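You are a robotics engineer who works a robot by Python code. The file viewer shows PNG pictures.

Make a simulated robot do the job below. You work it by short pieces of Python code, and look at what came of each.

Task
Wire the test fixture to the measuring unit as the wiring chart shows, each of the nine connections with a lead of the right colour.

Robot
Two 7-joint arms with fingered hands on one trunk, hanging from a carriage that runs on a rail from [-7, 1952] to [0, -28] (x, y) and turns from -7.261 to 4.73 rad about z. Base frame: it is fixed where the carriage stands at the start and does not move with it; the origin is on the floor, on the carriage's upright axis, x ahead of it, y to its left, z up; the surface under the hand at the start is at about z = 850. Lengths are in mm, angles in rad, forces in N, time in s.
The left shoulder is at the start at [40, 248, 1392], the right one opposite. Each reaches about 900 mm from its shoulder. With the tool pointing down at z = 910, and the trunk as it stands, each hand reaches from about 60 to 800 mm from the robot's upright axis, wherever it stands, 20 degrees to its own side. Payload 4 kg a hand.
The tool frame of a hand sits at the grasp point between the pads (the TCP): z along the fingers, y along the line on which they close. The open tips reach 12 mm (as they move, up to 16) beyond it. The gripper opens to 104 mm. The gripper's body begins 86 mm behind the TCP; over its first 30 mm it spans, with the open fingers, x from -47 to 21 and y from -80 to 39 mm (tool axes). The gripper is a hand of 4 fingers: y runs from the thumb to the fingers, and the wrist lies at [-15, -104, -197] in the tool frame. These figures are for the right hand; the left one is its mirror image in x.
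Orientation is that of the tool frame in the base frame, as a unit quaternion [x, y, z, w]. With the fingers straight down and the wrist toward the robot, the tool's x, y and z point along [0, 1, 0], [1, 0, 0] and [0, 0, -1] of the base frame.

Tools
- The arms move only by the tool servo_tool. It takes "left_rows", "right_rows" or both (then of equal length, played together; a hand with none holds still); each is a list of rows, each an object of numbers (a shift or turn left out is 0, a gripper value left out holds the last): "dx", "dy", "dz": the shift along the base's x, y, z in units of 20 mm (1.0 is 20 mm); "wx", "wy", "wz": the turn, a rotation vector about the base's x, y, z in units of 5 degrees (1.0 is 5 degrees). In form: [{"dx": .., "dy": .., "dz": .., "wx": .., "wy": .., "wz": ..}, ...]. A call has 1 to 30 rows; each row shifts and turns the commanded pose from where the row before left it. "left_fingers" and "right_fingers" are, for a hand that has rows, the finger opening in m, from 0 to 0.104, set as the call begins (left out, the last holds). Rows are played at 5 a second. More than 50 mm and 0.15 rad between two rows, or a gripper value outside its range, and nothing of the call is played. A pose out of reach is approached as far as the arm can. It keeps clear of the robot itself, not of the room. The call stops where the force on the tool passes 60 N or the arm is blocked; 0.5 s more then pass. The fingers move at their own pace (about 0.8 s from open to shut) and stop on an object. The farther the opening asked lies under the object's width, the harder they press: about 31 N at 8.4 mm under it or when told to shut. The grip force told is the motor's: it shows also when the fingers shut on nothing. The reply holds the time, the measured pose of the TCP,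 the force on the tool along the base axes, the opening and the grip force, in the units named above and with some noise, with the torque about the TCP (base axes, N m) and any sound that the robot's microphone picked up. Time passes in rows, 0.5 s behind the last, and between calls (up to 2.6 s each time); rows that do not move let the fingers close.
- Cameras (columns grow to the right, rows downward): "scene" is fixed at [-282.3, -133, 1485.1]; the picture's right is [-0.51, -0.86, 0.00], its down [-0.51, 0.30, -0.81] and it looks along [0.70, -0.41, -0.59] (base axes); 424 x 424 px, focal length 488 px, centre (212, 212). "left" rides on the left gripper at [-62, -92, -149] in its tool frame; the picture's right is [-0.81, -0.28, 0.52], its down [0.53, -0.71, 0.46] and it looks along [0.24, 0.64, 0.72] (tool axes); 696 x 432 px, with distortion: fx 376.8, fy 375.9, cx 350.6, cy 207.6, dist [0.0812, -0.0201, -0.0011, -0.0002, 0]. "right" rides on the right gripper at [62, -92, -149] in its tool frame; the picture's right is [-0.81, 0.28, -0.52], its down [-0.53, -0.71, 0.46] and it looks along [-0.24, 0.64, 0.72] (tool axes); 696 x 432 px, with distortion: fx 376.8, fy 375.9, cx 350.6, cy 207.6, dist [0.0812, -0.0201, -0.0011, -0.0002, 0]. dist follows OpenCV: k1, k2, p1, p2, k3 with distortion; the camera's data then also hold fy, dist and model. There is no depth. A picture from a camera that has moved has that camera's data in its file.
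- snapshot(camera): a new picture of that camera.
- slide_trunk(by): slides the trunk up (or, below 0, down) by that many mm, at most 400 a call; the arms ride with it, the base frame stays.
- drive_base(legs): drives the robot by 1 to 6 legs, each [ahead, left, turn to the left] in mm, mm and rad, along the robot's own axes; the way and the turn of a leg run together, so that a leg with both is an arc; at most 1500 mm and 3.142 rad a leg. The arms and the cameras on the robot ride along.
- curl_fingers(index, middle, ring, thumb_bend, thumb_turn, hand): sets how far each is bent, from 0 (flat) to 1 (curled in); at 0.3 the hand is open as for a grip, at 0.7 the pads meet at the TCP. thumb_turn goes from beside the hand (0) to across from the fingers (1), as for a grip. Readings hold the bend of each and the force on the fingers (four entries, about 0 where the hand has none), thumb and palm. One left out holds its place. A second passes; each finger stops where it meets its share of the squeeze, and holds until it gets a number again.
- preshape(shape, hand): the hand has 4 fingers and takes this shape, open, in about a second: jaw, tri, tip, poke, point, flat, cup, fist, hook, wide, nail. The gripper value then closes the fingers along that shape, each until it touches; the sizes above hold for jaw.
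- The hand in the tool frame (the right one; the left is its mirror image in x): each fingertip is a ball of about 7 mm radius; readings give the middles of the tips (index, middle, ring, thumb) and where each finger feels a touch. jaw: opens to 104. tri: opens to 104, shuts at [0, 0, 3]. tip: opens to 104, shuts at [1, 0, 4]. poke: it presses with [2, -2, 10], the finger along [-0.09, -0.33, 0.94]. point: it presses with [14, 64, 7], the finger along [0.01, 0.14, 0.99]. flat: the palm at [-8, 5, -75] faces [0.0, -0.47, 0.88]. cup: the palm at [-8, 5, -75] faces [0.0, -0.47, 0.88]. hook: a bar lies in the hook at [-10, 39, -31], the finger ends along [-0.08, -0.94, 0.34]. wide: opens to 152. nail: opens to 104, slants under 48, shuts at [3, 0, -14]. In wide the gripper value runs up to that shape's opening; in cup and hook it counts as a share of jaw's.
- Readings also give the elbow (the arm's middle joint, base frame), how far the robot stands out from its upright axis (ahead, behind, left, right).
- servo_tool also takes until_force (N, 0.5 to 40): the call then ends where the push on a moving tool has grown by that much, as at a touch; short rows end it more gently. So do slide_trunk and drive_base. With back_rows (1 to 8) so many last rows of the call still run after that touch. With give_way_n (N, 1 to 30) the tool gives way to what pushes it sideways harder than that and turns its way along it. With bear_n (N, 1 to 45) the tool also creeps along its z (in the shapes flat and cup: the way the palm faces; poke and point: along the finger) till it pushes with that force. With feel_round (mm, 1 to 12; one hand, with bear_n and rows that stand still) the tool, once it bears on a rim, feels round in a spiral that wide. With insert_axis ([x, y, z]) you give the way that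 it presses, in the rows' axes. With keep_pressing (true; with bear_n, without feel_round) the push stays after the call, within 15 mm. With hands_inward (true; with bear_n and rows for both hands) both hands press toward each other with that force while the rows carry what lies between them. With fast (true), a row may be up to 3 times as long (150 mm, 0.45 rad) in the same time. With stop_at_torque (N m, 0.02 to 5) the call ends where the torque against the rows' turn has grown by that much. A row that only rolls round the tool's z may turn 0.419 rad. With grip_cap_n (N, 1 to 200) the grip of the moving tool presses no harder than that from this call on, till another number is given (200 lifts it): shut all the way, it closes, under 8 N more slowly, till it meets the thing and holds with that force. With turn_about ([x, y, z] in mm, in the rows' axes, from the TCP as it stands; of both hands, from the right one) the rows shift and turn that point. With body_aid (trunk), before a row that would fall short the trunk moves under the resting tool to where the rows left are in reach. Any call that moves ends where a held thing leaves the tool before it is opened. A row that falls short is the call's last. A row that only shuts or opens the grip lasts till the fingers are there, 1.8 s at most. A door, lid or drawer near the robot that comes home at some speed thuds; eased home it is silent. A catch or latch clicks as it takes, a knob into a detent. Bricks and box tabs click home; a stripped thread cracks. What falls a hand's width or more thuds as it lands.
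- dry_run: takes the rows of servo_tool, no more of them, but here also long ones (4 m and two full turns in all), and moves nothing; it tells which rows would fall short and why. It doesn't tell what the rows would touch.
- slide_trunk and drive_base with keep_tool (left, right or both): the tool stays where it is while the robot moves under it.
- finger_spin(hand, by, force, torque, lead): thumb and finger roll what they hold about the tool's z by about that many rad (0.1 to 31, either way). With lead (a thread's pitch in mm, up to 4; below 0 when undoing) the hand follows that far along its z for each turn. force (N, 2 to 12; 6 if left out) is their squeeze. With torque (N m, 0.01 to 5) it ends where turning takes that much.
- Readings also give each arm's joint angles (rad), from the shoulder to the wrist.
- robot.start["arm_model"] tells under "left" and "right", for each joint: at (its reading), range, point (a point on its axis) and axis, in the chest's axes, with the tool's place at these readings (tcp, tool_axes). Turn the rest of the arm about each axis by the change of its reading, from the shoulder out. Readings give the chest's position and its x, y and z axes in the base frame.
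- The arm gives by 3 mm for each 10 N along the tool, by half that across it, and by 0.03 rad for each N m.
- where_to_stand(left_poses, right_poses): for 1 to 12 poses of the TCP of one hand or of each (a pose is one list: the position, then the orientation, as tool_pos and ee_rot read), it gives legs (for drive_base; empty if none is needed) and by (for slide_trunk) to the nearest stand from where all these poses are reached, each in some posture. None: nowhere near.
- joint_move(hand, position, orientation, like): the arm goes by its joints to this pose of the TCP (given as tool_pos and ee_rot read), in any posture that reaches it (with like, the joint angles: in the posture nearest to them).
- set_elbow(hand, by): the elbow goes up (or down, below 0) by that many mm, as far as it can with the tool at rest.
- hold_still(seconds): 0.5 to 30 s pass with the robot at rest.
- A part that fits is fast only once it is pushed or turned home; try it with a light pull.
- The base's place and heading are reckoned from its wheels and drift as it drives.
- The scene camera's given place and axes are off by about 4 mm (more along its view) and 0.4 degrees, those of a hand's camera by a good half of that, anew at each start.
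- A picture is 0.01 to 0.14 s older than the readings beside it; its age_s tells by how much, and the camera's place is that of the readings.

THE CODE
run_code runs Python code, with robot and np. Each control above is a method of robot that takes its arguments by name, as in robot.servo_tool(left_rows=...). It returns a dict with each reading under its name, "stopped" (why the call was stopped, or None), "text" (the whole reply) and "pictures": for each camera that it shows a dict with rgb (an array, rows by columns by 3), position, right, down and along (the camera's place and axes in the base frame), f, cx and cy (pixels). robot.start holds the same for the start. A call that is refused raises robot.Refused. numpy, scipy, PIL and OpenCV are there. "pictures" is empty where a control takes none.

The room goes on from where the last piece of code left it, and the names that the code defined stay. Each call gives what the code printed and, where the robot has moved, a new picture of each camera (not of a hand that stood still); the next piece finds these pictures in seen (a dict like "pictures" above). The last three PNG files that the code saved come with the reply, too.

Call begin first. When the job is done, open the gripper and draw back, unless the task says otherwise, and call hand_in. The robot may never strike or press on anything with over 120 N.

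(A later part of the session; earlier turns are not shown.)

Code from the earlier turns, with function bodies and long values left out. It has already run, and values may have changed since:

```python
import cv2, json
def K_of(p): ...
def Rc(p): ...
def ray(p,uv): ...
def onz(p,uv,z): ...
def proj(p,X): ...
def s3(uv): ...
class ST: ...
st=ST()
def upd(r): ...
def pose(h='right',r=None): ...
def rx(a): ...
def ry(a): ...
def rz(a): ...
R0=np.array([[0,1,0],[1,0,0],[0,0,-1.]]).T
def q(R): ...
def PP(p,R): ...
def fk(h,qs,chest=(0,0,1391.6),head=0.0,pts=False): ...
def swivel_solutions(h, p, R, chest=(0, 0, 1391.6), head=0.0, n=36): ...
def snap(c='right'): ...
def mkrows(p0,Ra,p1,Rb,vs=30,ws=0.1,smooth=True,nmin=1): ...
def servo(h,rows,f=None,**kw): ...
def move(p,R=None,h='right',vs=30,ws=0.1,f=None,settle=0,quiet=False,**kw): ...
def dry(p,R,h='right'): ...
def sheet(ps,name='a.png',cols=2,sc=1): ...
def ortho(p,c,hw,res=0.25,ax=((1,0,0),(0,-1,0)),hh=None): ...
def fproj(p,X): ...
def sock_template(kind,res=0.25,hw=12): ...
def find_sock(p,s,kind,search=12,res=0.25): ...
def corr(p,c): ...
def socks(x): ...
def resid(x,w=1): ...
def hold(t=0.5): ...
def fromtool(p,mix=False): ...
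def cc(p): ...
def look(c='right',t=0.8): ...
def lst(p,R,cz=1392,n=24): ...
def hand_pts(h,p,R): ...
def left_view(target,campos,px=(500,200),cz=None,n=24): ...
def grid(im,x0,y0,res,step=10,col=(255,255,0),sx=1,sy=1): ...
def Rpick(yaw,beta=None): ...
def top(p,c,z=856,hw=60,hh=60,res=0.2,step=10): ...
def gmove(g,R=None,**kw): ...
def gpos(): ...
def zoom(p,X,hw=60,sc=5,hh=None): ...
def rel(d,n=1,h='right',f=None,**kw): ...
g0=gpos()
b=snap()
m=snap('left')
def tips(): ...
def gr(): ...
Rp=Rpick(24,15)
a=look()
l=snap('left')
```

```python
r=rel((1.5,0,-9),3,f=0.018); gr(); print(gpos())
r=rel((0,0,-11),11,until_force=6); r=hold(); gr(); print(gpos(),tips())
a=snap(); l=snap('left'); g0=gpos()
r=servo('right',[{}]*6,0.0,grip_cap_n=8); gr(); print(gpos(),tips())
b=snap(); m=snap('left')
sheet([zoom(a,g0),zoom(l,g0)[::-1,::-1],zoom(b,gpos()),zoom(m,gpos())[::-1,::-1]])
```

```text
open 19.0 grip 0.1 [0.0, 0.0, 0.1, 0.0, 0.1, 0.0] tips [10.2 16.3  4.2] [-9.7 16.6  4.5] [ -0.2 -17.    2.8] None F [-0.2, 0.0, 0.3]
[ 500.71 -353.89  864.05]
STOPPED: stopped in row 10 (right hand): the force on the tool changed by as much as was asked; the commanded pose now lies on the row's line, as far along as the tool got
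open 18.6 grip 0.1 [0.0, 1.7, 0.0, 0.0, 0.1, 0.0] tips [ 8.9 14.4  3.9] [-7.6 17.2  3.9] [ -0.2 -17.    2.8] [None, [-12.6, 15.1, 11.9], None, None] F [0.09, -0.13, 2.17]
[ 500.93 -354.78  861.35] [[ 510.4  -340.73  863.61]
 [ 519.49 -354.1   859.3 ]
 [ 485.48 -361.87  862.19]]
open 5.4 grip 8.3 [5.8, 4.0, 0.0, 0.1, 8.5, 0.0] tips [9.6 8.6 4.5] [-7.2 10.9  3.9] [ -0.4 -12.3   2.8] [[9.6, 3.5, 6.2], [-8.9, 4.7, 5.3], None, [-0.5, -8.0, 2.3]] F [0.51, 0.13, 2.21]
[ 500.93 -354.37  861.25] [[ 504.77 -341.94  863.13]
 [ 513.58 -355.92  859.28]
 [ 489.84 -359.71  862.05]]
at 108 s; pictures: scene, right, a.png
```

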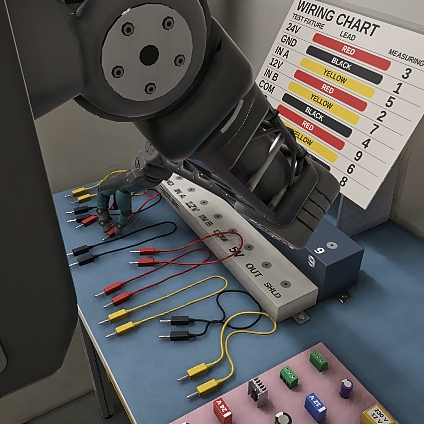

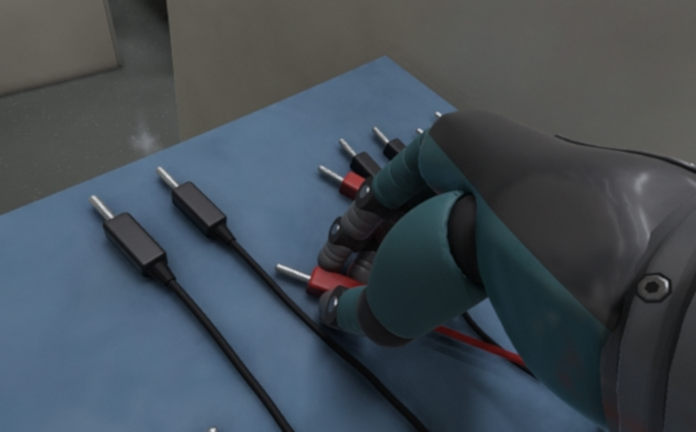

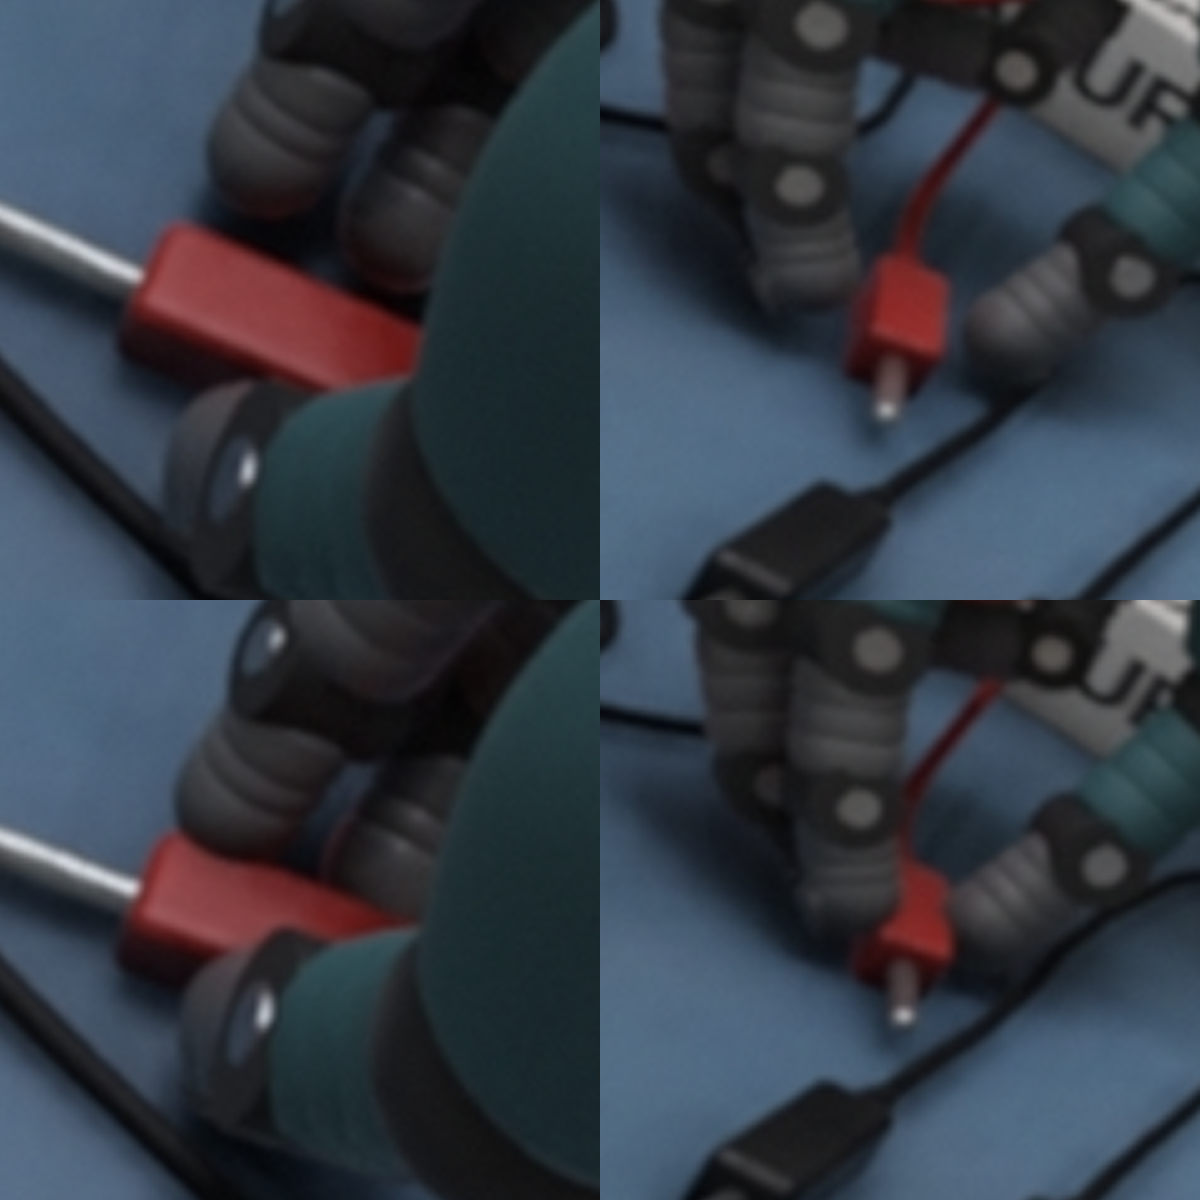

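```python
r=rel((0,0,12),4); r=hold(1); gr(); print(gpos())
a=snap(); l=snap('left'); g0=gpos()
r=hold(3); gr()
b=snap(); m=snap('left')
sheet([zoom(a,g0),zoom(l,g0)[::-1,::-1],zoom(b,gpos()),zoom(m,gpos())[::-1,::-1]])
```

```text
open 4.4 grip 8.1 [2.6, 4.9, 0.0, 0.0, 6.9, 0.0] tips [8.5 4.4 3.7] [-8.8  9.8  3.5] [  0.7 -11.1   2.7] [[6.5, 5.8, 10.4], [-7.7, 5.8, 3.3], None, [0.0, -6.2, 4.5]] F [0.07, -0.27, -0.26]
[ 501.12 -354.17  872.45]
open 4.2 grip 8.4 [2.1, 5.2, 0.1, 0.0, 6.9, 0.1] tips [8.5 4.4 3.7] [-8.8 12.   4.4] [ -1.  -11.1   3.2] [[6.5, 6.0, 11.2], [-8.5, 5.2, 3.4], None, [-1.3, -6.0, 4.4]] F [0.07, 0.08, -0.16]
at 113 s; pictures: scene, right, a.png
```

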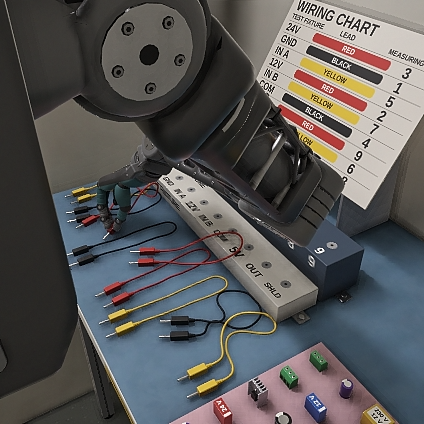

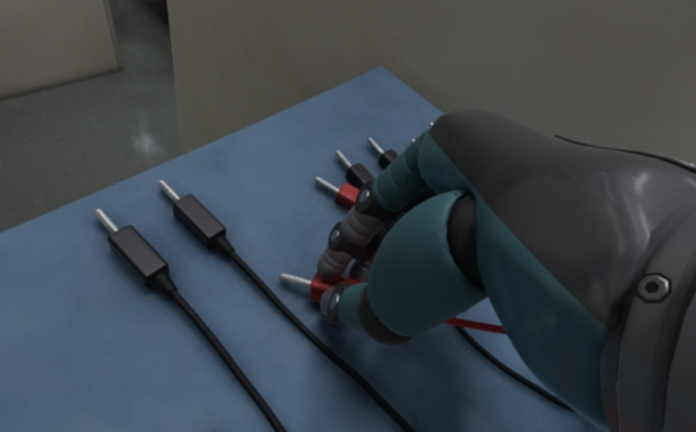

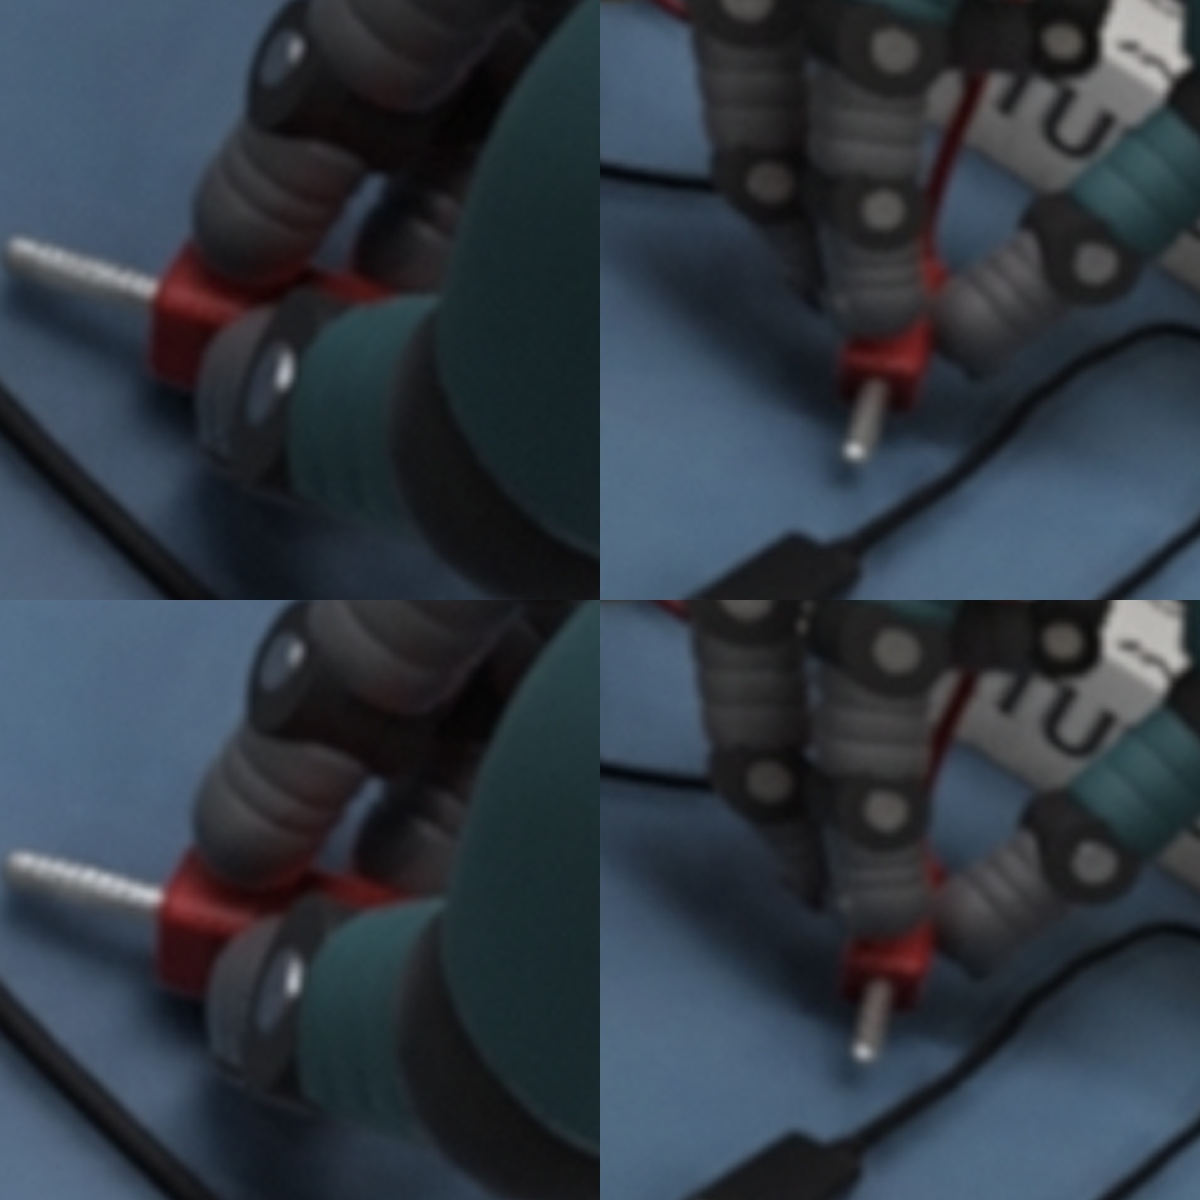

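```python
r=rel((0,0,-10),5,until_force=3); gr(); print(gpos())
r=servo('right',[{}]*3,0.022); gr()
r=rel((0,0,25),3)
gmove((490,-365,900),Rpick(24,0)); a=look(); l=snap('left')
sheet([top(a,(500,-350))],cols=1)
```

```text
STOPPED: stopped in row 5 (right hand): the force on the tool changed by as much as was asked; the commanded pose now lies on the row's line, as far along as the tool got
open 4.6 grip 7.3 [2.5, 5.2, 0.1, 0.1, 6.7, 0.0] tips [9.6 4.  2.5] [-8.8 12.   4.4] [ -1.6 -12.1   3.2] [[8.3, 5.5, 11.0], [-9.3, 5.6, 3.6], None, [-2.4, -5.8, 4.6]] F [0.1, -0.3, 1.3]
[ 500.92 -353.67  866.85]
open 22.8 grip 0.1 [0.0, 0.1, 0.1, 0.1, 0.1, 0.0] tips [ 8.6 17.3  4.6] [-8.8 17.1  4.1] [  0.5 -18.7   2.9] None F [0.12, -0.09, 0.07]
right at [ 491.7 -364.1  904.6] err [1.82 0.63 0.9 ] 0.27 deg F [-0.2, 0.4, 0.1] q [-0.04  0.83 -0.23  1.69  0.94 -0.81 -0.24] el [60.0, -481.5, 1169.1]
at 119 s; pictures: scene, right, a.png
```

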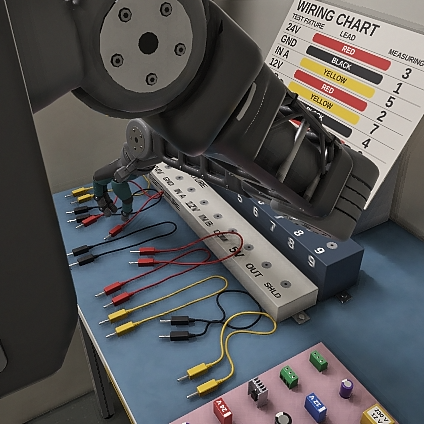

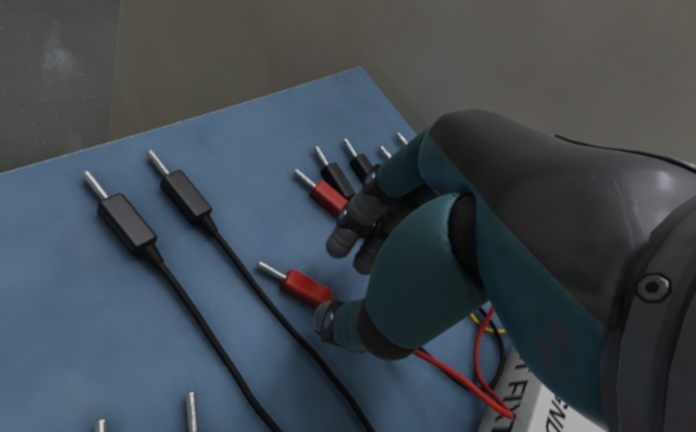

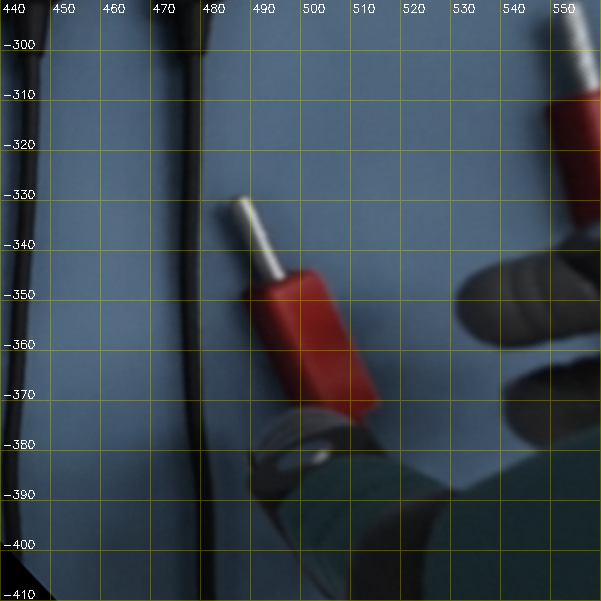

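```python
from scipy.optimize import minimize
from scipy.ndimage import map_coordinates, gaussian_filter
PW,PL,PINL,PINR=5.7,30.0,18.0,2.0
def prep(p):
    if 'g' not in p:
        f=p['rgb'].astype(np.float32); p['g']=np.dstack([gaussian_filter(f[...,i],0.5) for i in range(3)])
    return p['g']
def samp(g,uv): return np.stack([map_coordinates(g[...,i],[uv[:,1],uv[:,0]],order=1,mode='nearest') for i in range(3)],1)
def plug_edges(c,o,A):
    # o: centre of the front face; A columns: axis (to pin tip), b, c.  returns list of (points, normals, kind)
    a,b,d=A.T
    C=np.array([o+s*PW*b+t*PW*d-l*a for s in (-1,1) for t in (-1,1) for l in (0.3,PL-0.3)])
    uv=fproj(c,C); hull=cv2.convexHull(uv.astype(np.float32)).reshape(-1,2).astype(float); cen=hull.mean(0)
    idx=cv2.convexHull(uv.astype(np.float32),returnPoints=False).ravel()
    P=[];N=[];Wt=[]
    for i in range(len(idx)):
        u0,u1=uv[idx[i]],uv[idx[(i+1)%len(idx)]]; L3=np.linalg.norm(C[idx[i]]-C[idx[(i+1)%len(idx)]])
        n=12 if L3>20 else 4; t=np.linspace(0.12,0.88,n)[:,None]; e=u1-u0; le=np.linalg.norm(e)+1e-6; nn=np.array([e[1],-e[0]])/le
        P.append(u0+t*e); N.append(np.tile(nn,(n,1))); Wt.append(np.full(n,min(1,le/n/2)))
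    v=o+a*9-c['position']; s=np.cross(a,v); s/=np.linalg.norm(s)
    t=np.linspace(2,PINL-2,10)[:,None]; ax=fproj(c,o+t*a); PP_=[];NN=[]
    for sg in (1,-1):
        e=fproj(c,o+t*a+sg*PINR*s); n=e-ax; n/=np.linalg.norm(n,axis=1)[:,None]; PP_.append(e); NN.append(n)
    v/=np.linalg.norm(v); ap=a-v*(a@v); ap/=np.linalg.norm(ap); ce=o+a*(PINL-PINR)
    th=np.radians([-45,-20,0,20,45])[:,None]; e=fproj(c,ce+PINR*(np.cos(th)*ap+np.sin(th)*s)); n=e-fproj(c,ce); n/=np.linalg.norm(n,axis=1)[:,None]; PP_.append(e); NN.append(n)
    return np.vstack(P),np.vstack(N),np.concatenate(Wt),np.vstack(PP_),np.vstack(NN),ax
def plug_score(c,o,A,d=1.0,wb=1.0):
    g=prep(c); P,N,Wt,Q,M,ax=plug_edges(c,o,A)
    eb=np.linalg.norm(samp(g,P+d*N)-samp(g,P-d*N),axis=1); ep=np.linalg.norm(samp(g,Q+d*M)-samp(g,Q-d*M),axis=1)
    wp=np.r_[np.ones(20),np.full(5,2.0)]
    return wb*(np.tanh(eb/45)*Wt).sum()+(np.tanh(ep/45)*wp).sum()
def flatA(yaw): 
    a=rz(yaw)@[0,1,0]; b=rz(yaw)@[1,0,0]; return np.array([a,b,np.cross(a,b)]).T
ZA=856.0
def fit_flat(ps,x,y,yaw,rng=4,ry_=8):
    cs=[]
    for p in ps: prep(p); cs.append(cc(p))
    def f(v,d=1.0):
        A=flatA(v[2]); o=np.array([v[0],v[1],ZA])+A[:,0]*PL/2
        return -sum(plug_score(c,o,A,d) for c in cs)
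    rs=np.random.RandomState(0); T=np.array([x,y,yaw])+rs.uniform(-1,1,(250,3))*[rng,rng,ry_]
    sc=np.array([f(t,1.6) for t in T]); best=None
    for t in T[np.argsort(sc)[:4]]:
        s=minimize(f,t,method='Nelder-Mead',options=dict(xatol=0.05,fatol=0.05,initial_simplex=t+np.r_[np.zeros((1,3)),np.diag([1,1,2.])]))
        if best is None or s.fun<best.fun: best=s
    v=best.x; A=flatA(v[2]); return v,np.array([v[0],v[1],ZA])+A[:,0]*PL/2,A,-best.fun/len(cs)
def zoomo(p,X,o=None,A=None,hw=60,sc=5,marks=(),hh=None,flip=None):
    hh=hh or hw
    c=cc(p); im=np.ascontiguousarray(zoom(p,X,hw,sc,hh)); u,v=fproj(c,X)[0]; T=lambda e:(e-[u-hw,v-hh])*sc
    if o is not None:
        P,N,Wt,Q,M,ax=plug_edges(c,o,A)
        for e in T(np.r_[P,Q]): cv2.circle(im,(int(round(e[0])),int(round(e[1]))),1,(0,255,0),-1)
    for m in marks:
        e=T(fproj(c,m))[0]; cv2.drawMarker(im,(int(round(e[0])),int(round(e[1]))),(255,0,255),cv2.MARKER_CROSS,9,1)
    if flip is None: flip=p['cam']=='left'
    return im[::-1,::-1] if flip else im
v,o,A,sc=fit_flat([a],502,-359,25); print(v,sc)
v2,o2,A2,sc=fit_flat([a],446,-275,0); print(v2,sc)
sheet([zoomo(a,o,o,A),zoomo(a,o2,o2,A2),zoomo(l,o,o,A)],cols=3)
```

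```text
[ 501.56 -359.83   24.25] 47.00119213759899
[ 445.87 -276.17    0.13] 45.22741382941604
at 119 s; pictures: a.png
```

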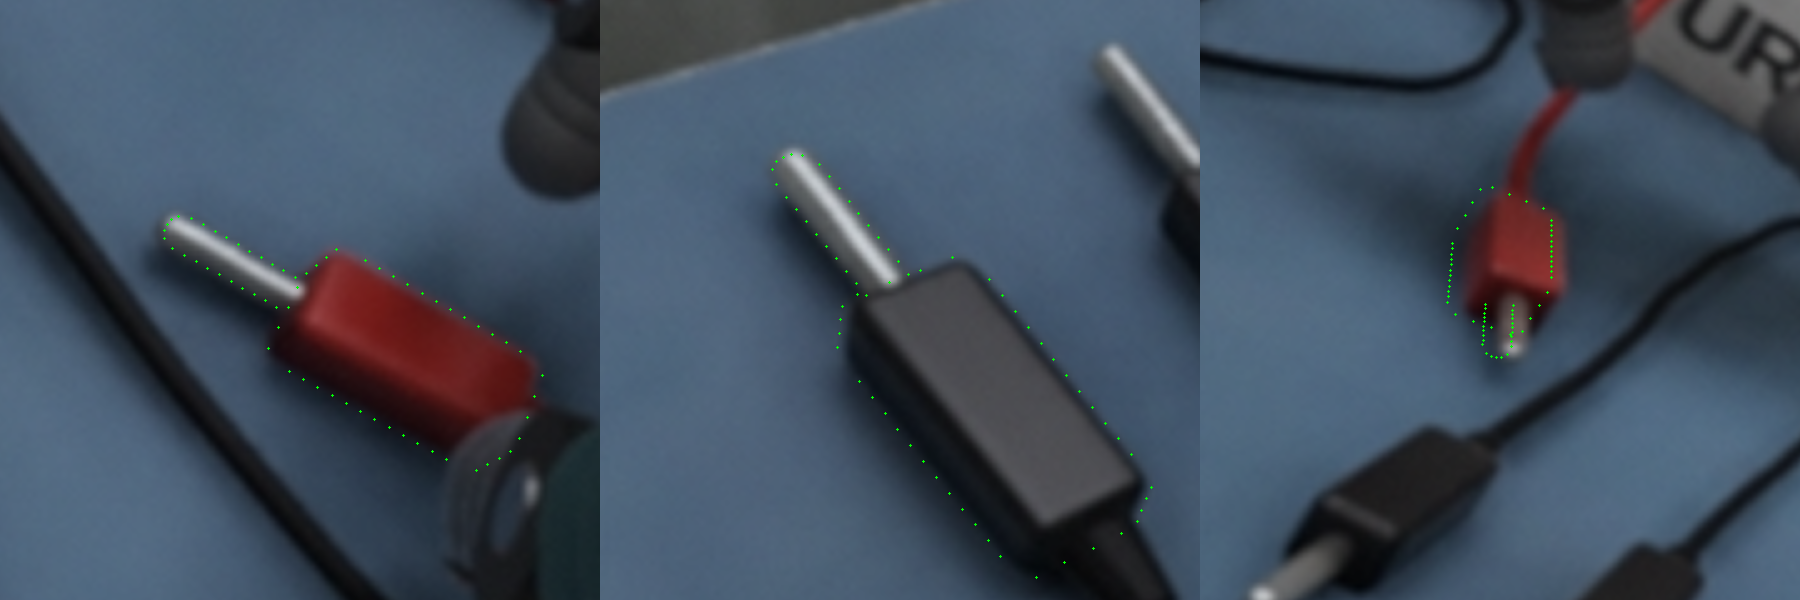

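```python
PW=5.3; ZA=855.5
def Rpick(yaw,beta=0,roll=-4): return rz(yaw)@ry(roll)@rx(beta)@R0
v,o,A,sc=fit_flat([a],502,-359,25); print(v,sc)
Rp=Rpick(v[2],0); g=o-A[:,0]*16
gmove((g[0],g[1],872),Rp,f=0.019); hold(); d=g-gpos()
r=rel((d[0],d[1],862-gpos()[2]),3)
r=rel((0,0,-9),9,until_force=9); r=hold(); gr(); print(gpos(),g,tips())
a=snap(); l=snap('left'); g0=gpos()
r=servo('right',[{}]*6,0.0,grip_cap_n=8); gr(); print(gpos(),tips())
b=snap(); m=snap('left'); g1=gpos()
r=rel((0,0,13),4); r=hold(1); gr(); print(gpos())
c=snap(); n=snap('left')
sheet([zoomo(a,g0),zoomo(b,g1),zoomo(c,gpos()),zoomo(l,g0),zoomo(m,g1),zoomo(n,gpos())],cols=3,sc=0.8)
```

```text
[ 501.82 -359.78   24.19] 47.44662794470787
right at [ 501.7 -362.   876. ] err [-0.17 -1.48  0.31] 0.27 deg F [0.6, -0.3, -0.2] q [-0.03  0.78 -0.26  1.59  0.98 -0.69 -0.34] el [62.3, -471.1, 1154.2]
STOPPED: stopped in row 8 (right hand): the force on the tool changed by as much as was asked; the commanded pose now lies on the row's line, as far along as the tool got
open 16.6 grip 0.1 [0.0, 0.0, 0.1, 0.0, 2.5, 0.0] tips [ 8.4 16.   4.3] [-9.5 16.9  3.8] [ -0.2 -17.    2.7] [None, None, None, [3.1, -20.9, 11.9]] F [-0.17, -0.44, 2.59]
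[ 501.74 -359.67  859.91] [ 502.23 -360.69  855.5 ] [[ 512.78 -345.18  860.34]
 [ 520.9  -361.16  860.88]
 [ 486.16 -366.56  859.82]]
open 4.1 grip 7.7 [3.8, 4.3, 0.0, 0.0, 11.1, 0.0] tips [8.9 9.1 3.5] [-8.   9.5  4.3] [ -0.2 -13.4   4.5] [[9.2, 4.8, 4.1], [-7.9, 3.9, 4.2], None, [1.4, -10.1, 6.2]] F [-1.5, -0.52, 3.44]
[ 501.24 -360.07  859.81] [[ 505.74 -347.97  860.59]
 [ 513.07 -363.2   859.81]
 [ 489.04 -365.44  858.15]]
open 4.0 grip 8.1 [4.3, 4.5, 0.0, 0.1, 8.8, 0.1] tips [8.9 9.1 3.5] [-8.   9.5  4.3] [ -0.2 -13.4   4.5] [[9.1, 3.9, 4.5], [-7.5, 3.5, 4.6], None, [-0.1, -8.0, 3.9]] F [-0.06, 0.23, 0.09]
[ 501.84 -359.67  872.31]
at 128 s; pictures: scene, right, a.png
```

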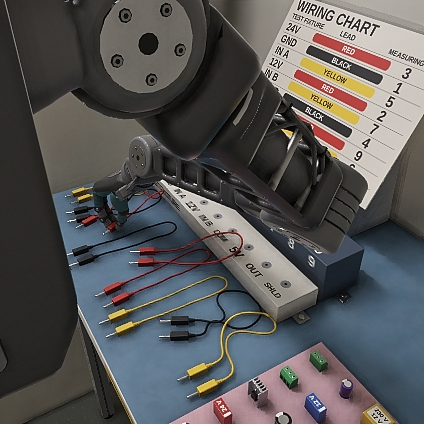

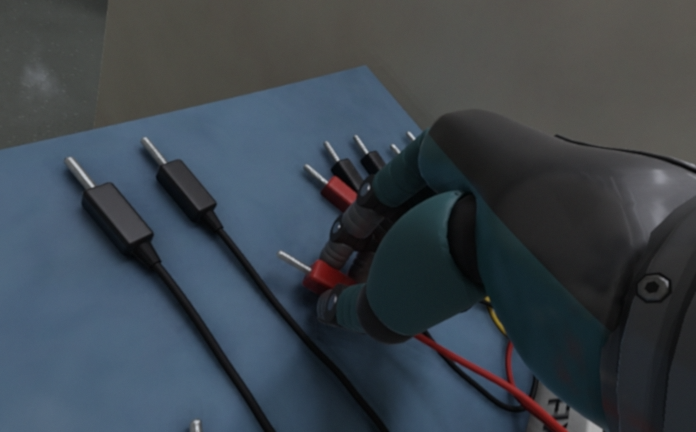

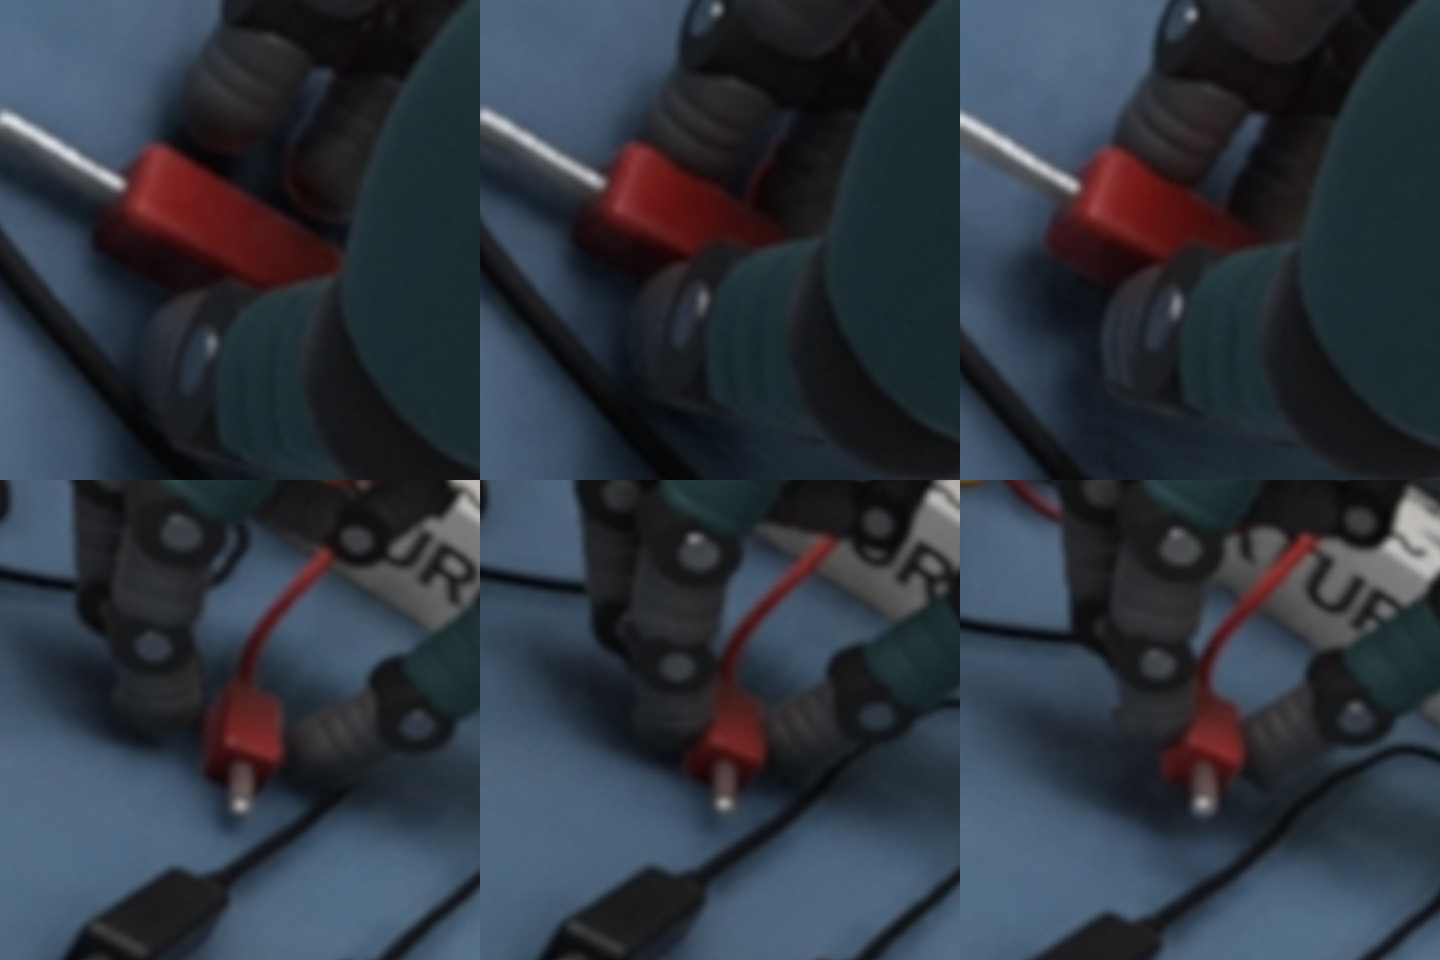

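```python
ims=[]
for cap in (11,15):
    r=servo('right',[{}]*6,0.0,grip_cap_n=cap); gr(); r=hold(3); gr()
    ims+=[zoomo(snap(),gpos()),zoomo(snap('left'),gpos())]
sheet(ims,sc=0.8)
```

```text
open 2.8 grip 10.8 [6.3, 5.7, 0.0, 0.1, 12.0, 0.1] tips [8.9 9.1 3.5] [-8.2  8.5  3.8] [  0.8 -13.3   3.1] [[9.4, 4.8, 4.2], [-9.4, 4.0, 3.9], None, [0.7, -8.4, 3.7]] F [-0.01, 0.18, -0.21]
open 3.3 grip 10.9 [7.1, 5.7, 0.0, 0.0, 12.8, 0.1] tips [8.9 9.1 3.5] [-8.2  8.5  3.8] [ -0.1 -13.7   4.5] [[9.4, 4.1, 5.0], [-8.9, 3.9, 3.4], None, [-0.7, -8.0, 4.3]] F [-0.01, -0.03, -0.01]
open 3.4 grip 15.1 [8.2, 7.8, 0.1, 0.0, 16.1, 0.0] tips [8.9 9.1 3.5] [-7.9  8.9  3.8] [ -0.1 -13.7   4.5] [[9.2, 3.4, 4.1], [-7.8, 5.3, 3.7], None, [0.2, -7.9, 4.1]] F [-0.05, -0.12, -0.18]
open 3.5 grip 15.0 [8.7, 7.2, 0.0, 0.0, 15.9, 0.0] tips [8.9 9.1 3.5] [-7.9  8.9  3.8] [ -0.1 -13.7   4.5] [[9.7, 4.6, 3.5], [-8.6, 3.1, 4.8], None, [-0.1, -7.7, 4.6]] F [-0.07, -0.01, -0.28]
at 136 s; pictures: scene, a.png
```

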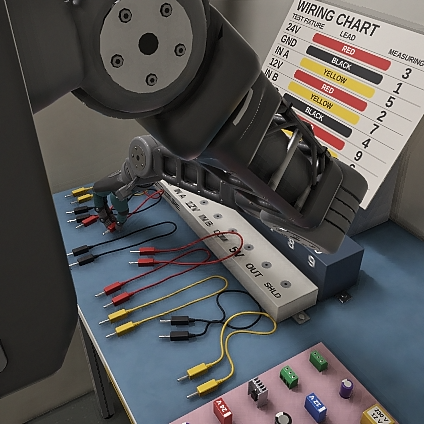

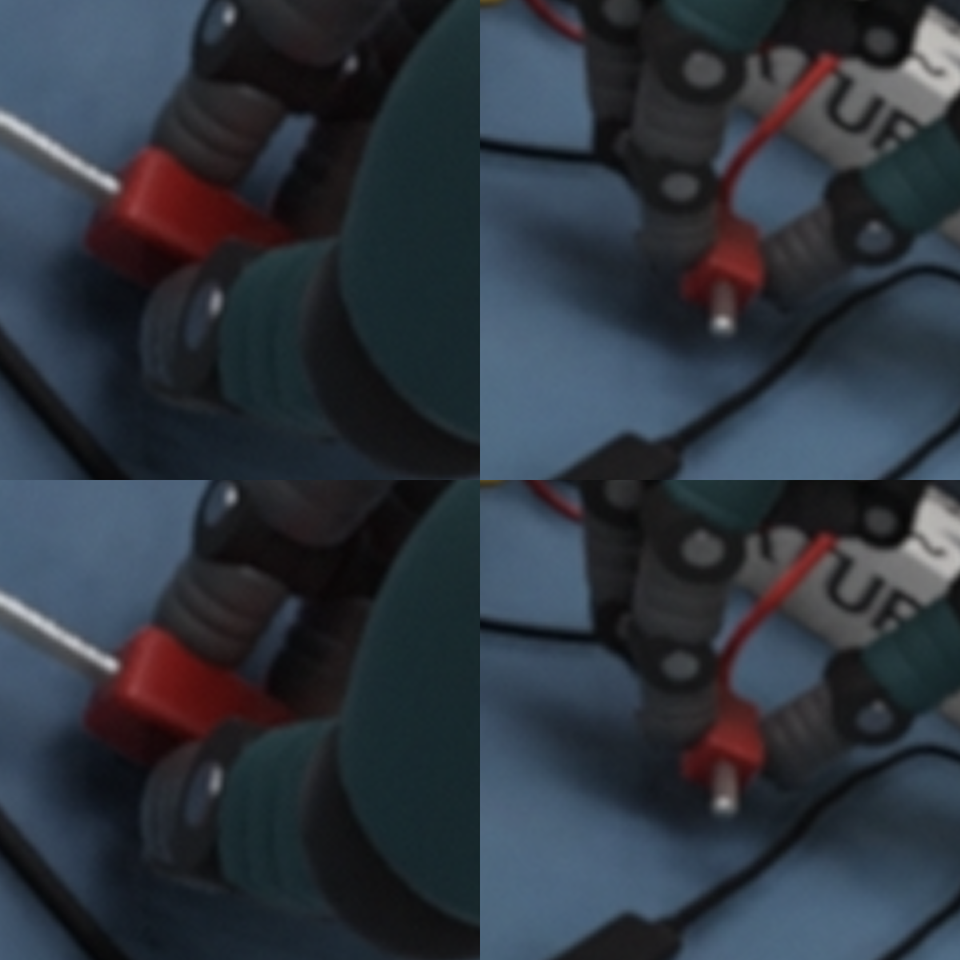

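```python
r=servo('right',[{}]*2,0.0,grip_cap_n=8)
r=rel((0,0,-8),3); r=rel((0,0,-6),6,until_force=3); gr(); print(gpos())
r=servo('right',[{}]*3,0.022)
r=rel((0,0,45),3)
upd(robot.preshape(shape='tip',hand='right')); G=np.array([0.3,0,3.5])
gmove((485,-385,910),Rpick(24,20,0),f=0.022); a=look()
v,o,A,sc=fit_flat([a],502,-359,25,rng=6); print(v,sc)
Rp=Rpick(v[2],35,0); g=o-A[:,0]*15
gmove((g[0],g[1],872),Rp,f=0.019); hold(); d=g-gpos()
r=rel((d[0],d[1],860-gpos()[2]),3); gr()
r=servo('right',[{}]*8,bear_n=5); gr(); print(gpos(),g,tips())
b=snap(); l=snap('left'); g0=gpos()
r=servo('right',[{}]*8,0.0,grip_cap_n=5,bear_n=5); gr(); print(gpos(),tips())
c=snap(); m=snap('left'); g1=gpos()
sheet([zoomo(a,o,o,A),zoomo(b,g0),zoomo(c,g1),zoomo(l,g0),zoomo(m,g1)],cols=3,sc=0.8)
```

```text
STOPPED: stopped in row 6 (right hand): the force on the tool changed by as much as was asked; the commanded pose now lies on the row's line, as far along as the tool got
open 3.3 grip 7.8 [4.6, 4.3, 0.1, 0.0, 9.1, 0.0] tips [9.4 9.2 3.8] [-8.4  8.9  4.7] [ -0.1 -13.7   4.5] [[9.1, 4.1, 4.5], [-9.5, 4.0, 4.0], None, [0.3, -7.9, 4.1]] F [-0.6, 0.4, -0.1]
[ 502.24 -360.37  860.01]
right at [ 485.1 -386.3  912.4] err [-0.5   0.05 -0.79] 0.48 deg F [-0.1, 0.1, -0.4] q [ 0.03  0.84 -0.17  1.45  1.48 -0.95 -0.54] el [76.3, -485.3, 1175.6]
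[ 500.89 -358.08   22.74] 50.7313526570797
right at [ 501.4 -359.7  874.2] err [-0.36  0.46 -0.49] 0.19 deg F [0.8, 0.1, -0.3] q [ 0.24  0.67 -0.21  1.07  1.64 -1.11 -0.69] el [128.9, -442.6, 1147.5]
open 19.3 grip 0.0 [0.0, 0.0, 0.0, 0.0, 0.0, 0.0] tips [-0.1 15.9  4. ] [ -9.   -4.5 -46.9] [ -0.5 -17.6   2.7] None F [0.7, 0.7, 0.1]
open 18.5 grip 0.0 [0.1, 0.0, 0.0, 0.1, 4.4, 0.0] tips [-0.1 15.9  4. ] [ -9.   -4.5 -46.9] [ -0.5 -17.6   2.7] [None, None, None, [-4.4, -18.6, 11.7]] F [0.25, -1.69, 3.96]
[ 501.23 -358.33  860.1 ] [ 500.89 -358.08  855.5 ] [[ 515.92 -352.24  859.45]
 [ 511.17 -393.71  896.11]
 [ 485.42 -366.14  860.32]]
open 3.2 grip 5.1 [5.6, 0.0, 0.1, 0.0, 10.3, 0.1] tips [1.  9.5 3.8] [ -7.9  -2.3 -55.7] [  1.4 -12.9   3.9] [[0.9, 4.1, 3.7], None, None, [-0.7, -10.1, 8.7]] F [-1.95, -2.18, 5.43]
[ 500.03 -357.72  859.81] [[ 508.51 -353.38  859.96]
 [ 513.59 -396.21  903.53]
 [ 487.69 -361.63  860.12]]
at 153 s; pictures: scene, right, a.png
```

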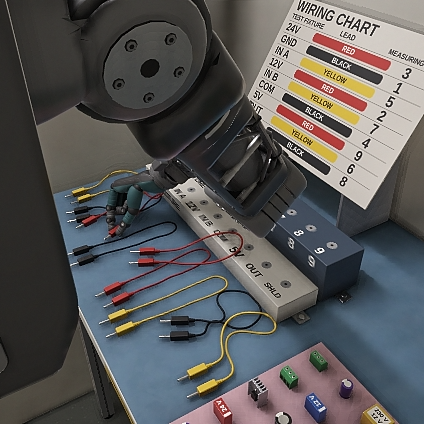

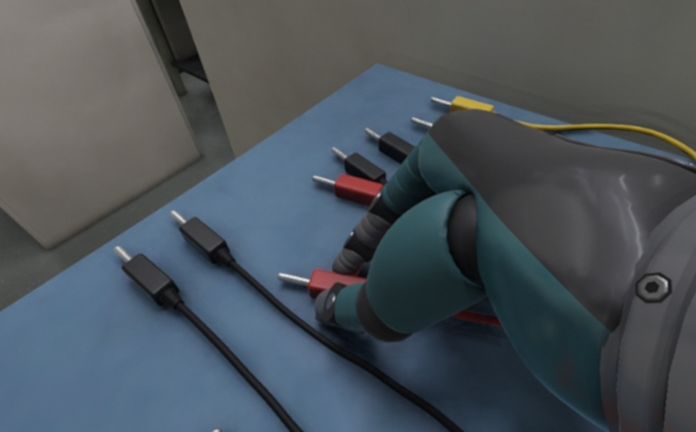

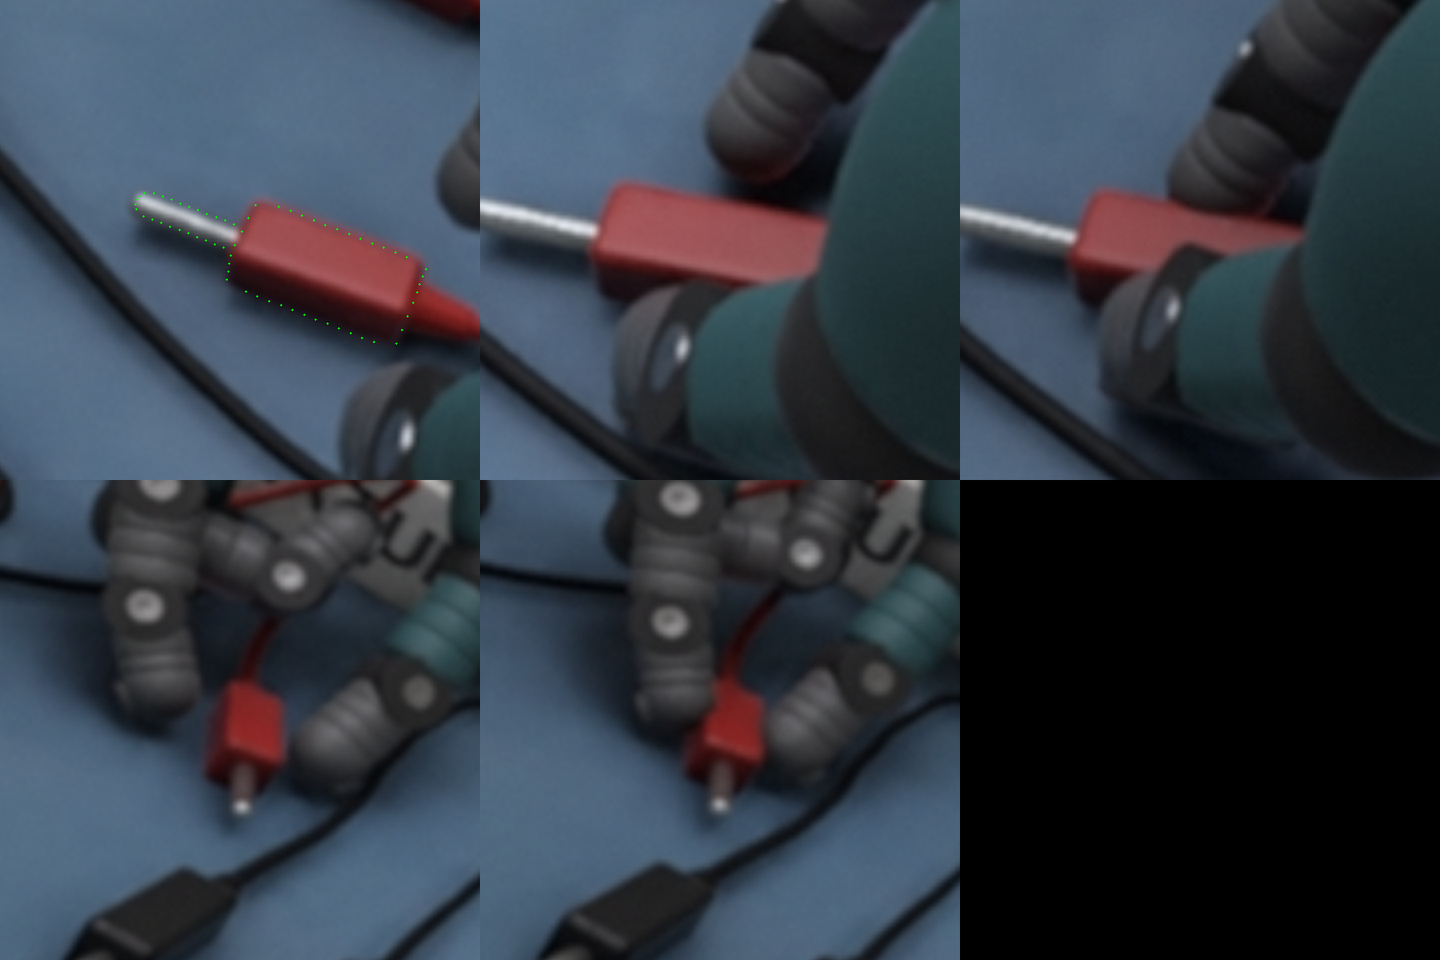

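```python
r=rel((0,0,10),4); ims=[];im2=[]
for cap in (5,7,9):
    r=servo('right',[{}]*5,0.0,grip_cap_n=cap); r=hold(2); gr()
    ims.append(zoomo(snap(),gpos())); im2.append(zoomo(snap('left'),gpos()))
    T=np.array(st.r['right_fingertips'])
    if abs(T[0,0]-T[3,0])>5: break
sheet(ims+im2,cols=len(ims),sc=0.8)
```

```text
open 3.2 grip 3.4 [4.4, 0.0, 0.0, 0.1, 4.4, 0.0] tips [ 0.6 10.   5.3] [ -7.1  -3.3 -53.3] [ -0.7 -12.    4. ] [[-0.4, 4.9, 3.6], None, None, [-0.3, -6.0, 3.8]] F [0.16, 0.01, -0.18]
open 3.2 grip 2.8 [4.4, 0.0, 0.1, 0.0, 4.4, 0.0] tips [ 0.6 10.   5.3] [ -7.1  -3.3 -53.3] [ -0.7 -12.    4. ] [[0.5, 5.0, 3.9], None, None, [-0.4, -7.3, 4.1]] F [0.0, -0.06, 0.03]
open 2.0 grip 3.4 [5.8, 0.0, 0.0, 0.0, 5.8, 0.1] tips [ 0.6 10.2  4.1] [ -8.   -3.7 -55.9] [  1.  -12.6   4.2] [[1.9, 4.9, 3.4], None, None, [0.5, -6.8, 4.1]] F [-0.08, 0.03, -0.2]
at 163 s; pictures: scene, right, a.png
```

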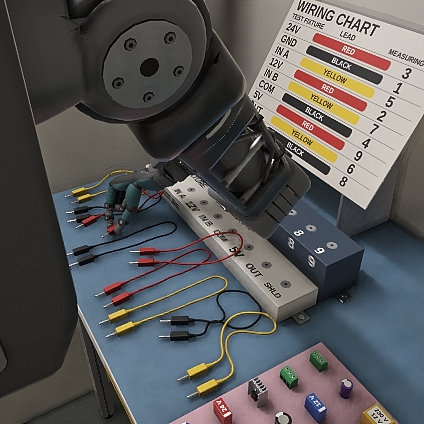

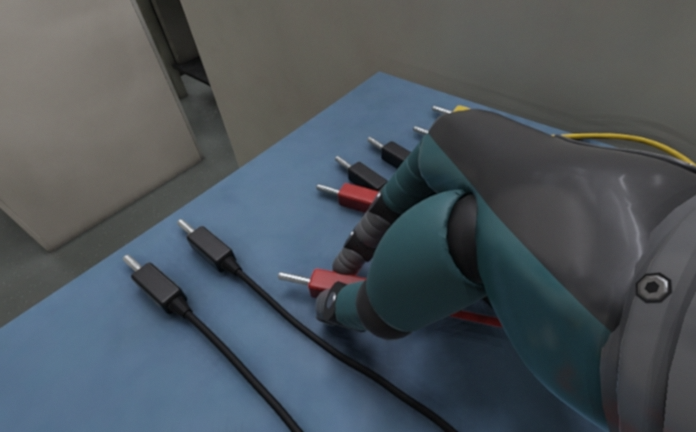

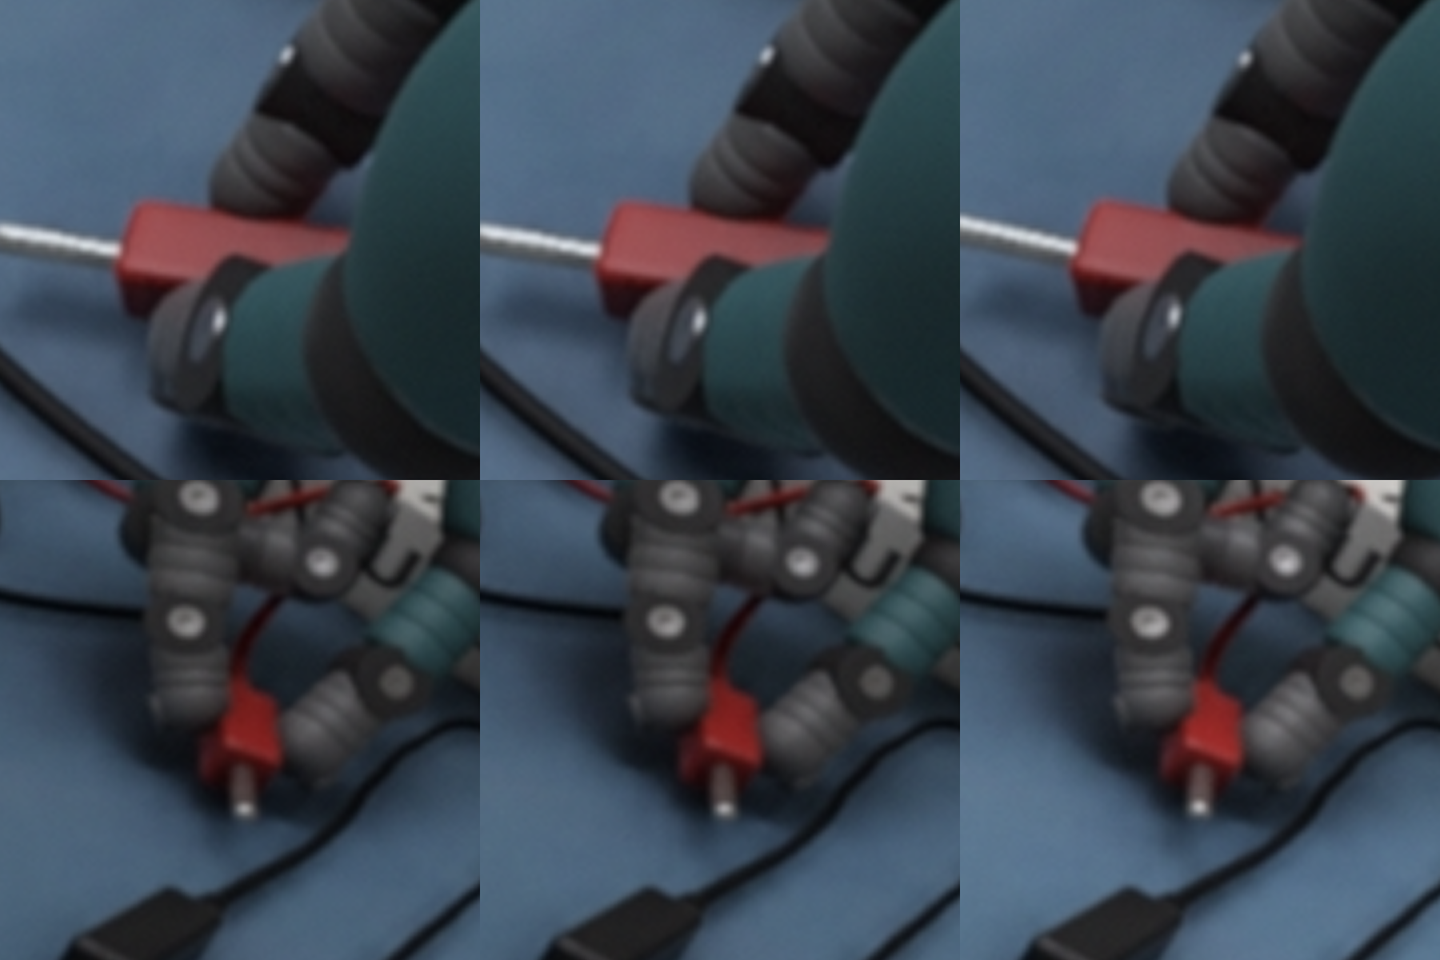

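```python
def Rins(yaw=0,beta=35): return rz(yaw)@rx(beta-90)@R0
ims=[];im2=[];full=[]
for g,R in [((505,-385,900),rz(15)@rx(5)@R0),((510,-410,920),rz(7)@rx(-25)@R0),((515,-430,935),Rins(0))]:
    gmove(g,R,vs=15,ws=0.07); hold(); gr()
    a=snap(); l=snap('left'); ims.append(zoomo(a,gpos())); im2.append(zoomo(l,gpos())); full.append(snap('scene'))
sheet(ims+im2,cols=3,sc=0.8)
```

```text
right at [ 504.8 -385.7  905.4] err [-0.36 -0.12  1.94] 0.24 deg F [-0.7, 1.1, 0.3] q [ 0.    0.85 -0.24  1.61  0.99 -0.78 -0.12] el [71.3, -487.6, 1172.5]
open 1.9 grip 3.5 [5.7, 0.0, 0.0, 0.0, 5.8, 0.1] tips [ 0.6 10.2  4.1] [ -8.   -3.7 -55.9] [  1.  -12.6   4.2] [[0.9, 5.3, 3.4], None, None, [0.9, -7.4, 4.3]] F [0.03, -0.16, -0.08]
right at [ 510.1 -408.6  922.6] err [ 0.25  0.2  -0.7 ] 0.32 deg F [-0.7, -0.7, 0.1] q [-0.02  0.75 -0.3   1.8   0.11 -1.01  0.3 ] el [63.9, -461.6, 1146.8]
open 1.9 grip 3.9 [5.6, 0.1, 0.0, 0.0, 5.5, 0.1] tips [ 0.6 10.2  4.1] [ -8.   -3.7 -55.9] [  1.  -12.6   4.2] [[1.9, 5.5, 4.3], None, None, [1.4, -7.1, 4.0]] F [-0.06, 0.36, 0.1]
right at [ 516.2 -427.3  936.9] err [ 1.2   0.01 -0.35] 0.18 deg F [-0.6, 0.0, 0.3] q [ 0.1   0.6  -0.51  1.68 -0.53 -1.29  0.36] el [98.6, -421.9, 1120.4]
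open 1.9 grip 4.1 [5.5, 0.0, 0.0, 0.0, 5.5, 0.0] tips [ 0.6 10.2  4.1] [ -8.   -3.7 -55.9] [  1.  -12.6   4.2] [[1.0, 5.4, 4.0], None, None, [1.4, -7.6, 4.1]] F [-0.02, 0.26, 0.11]
at 171 s; pictures: scene, right, a.png
```

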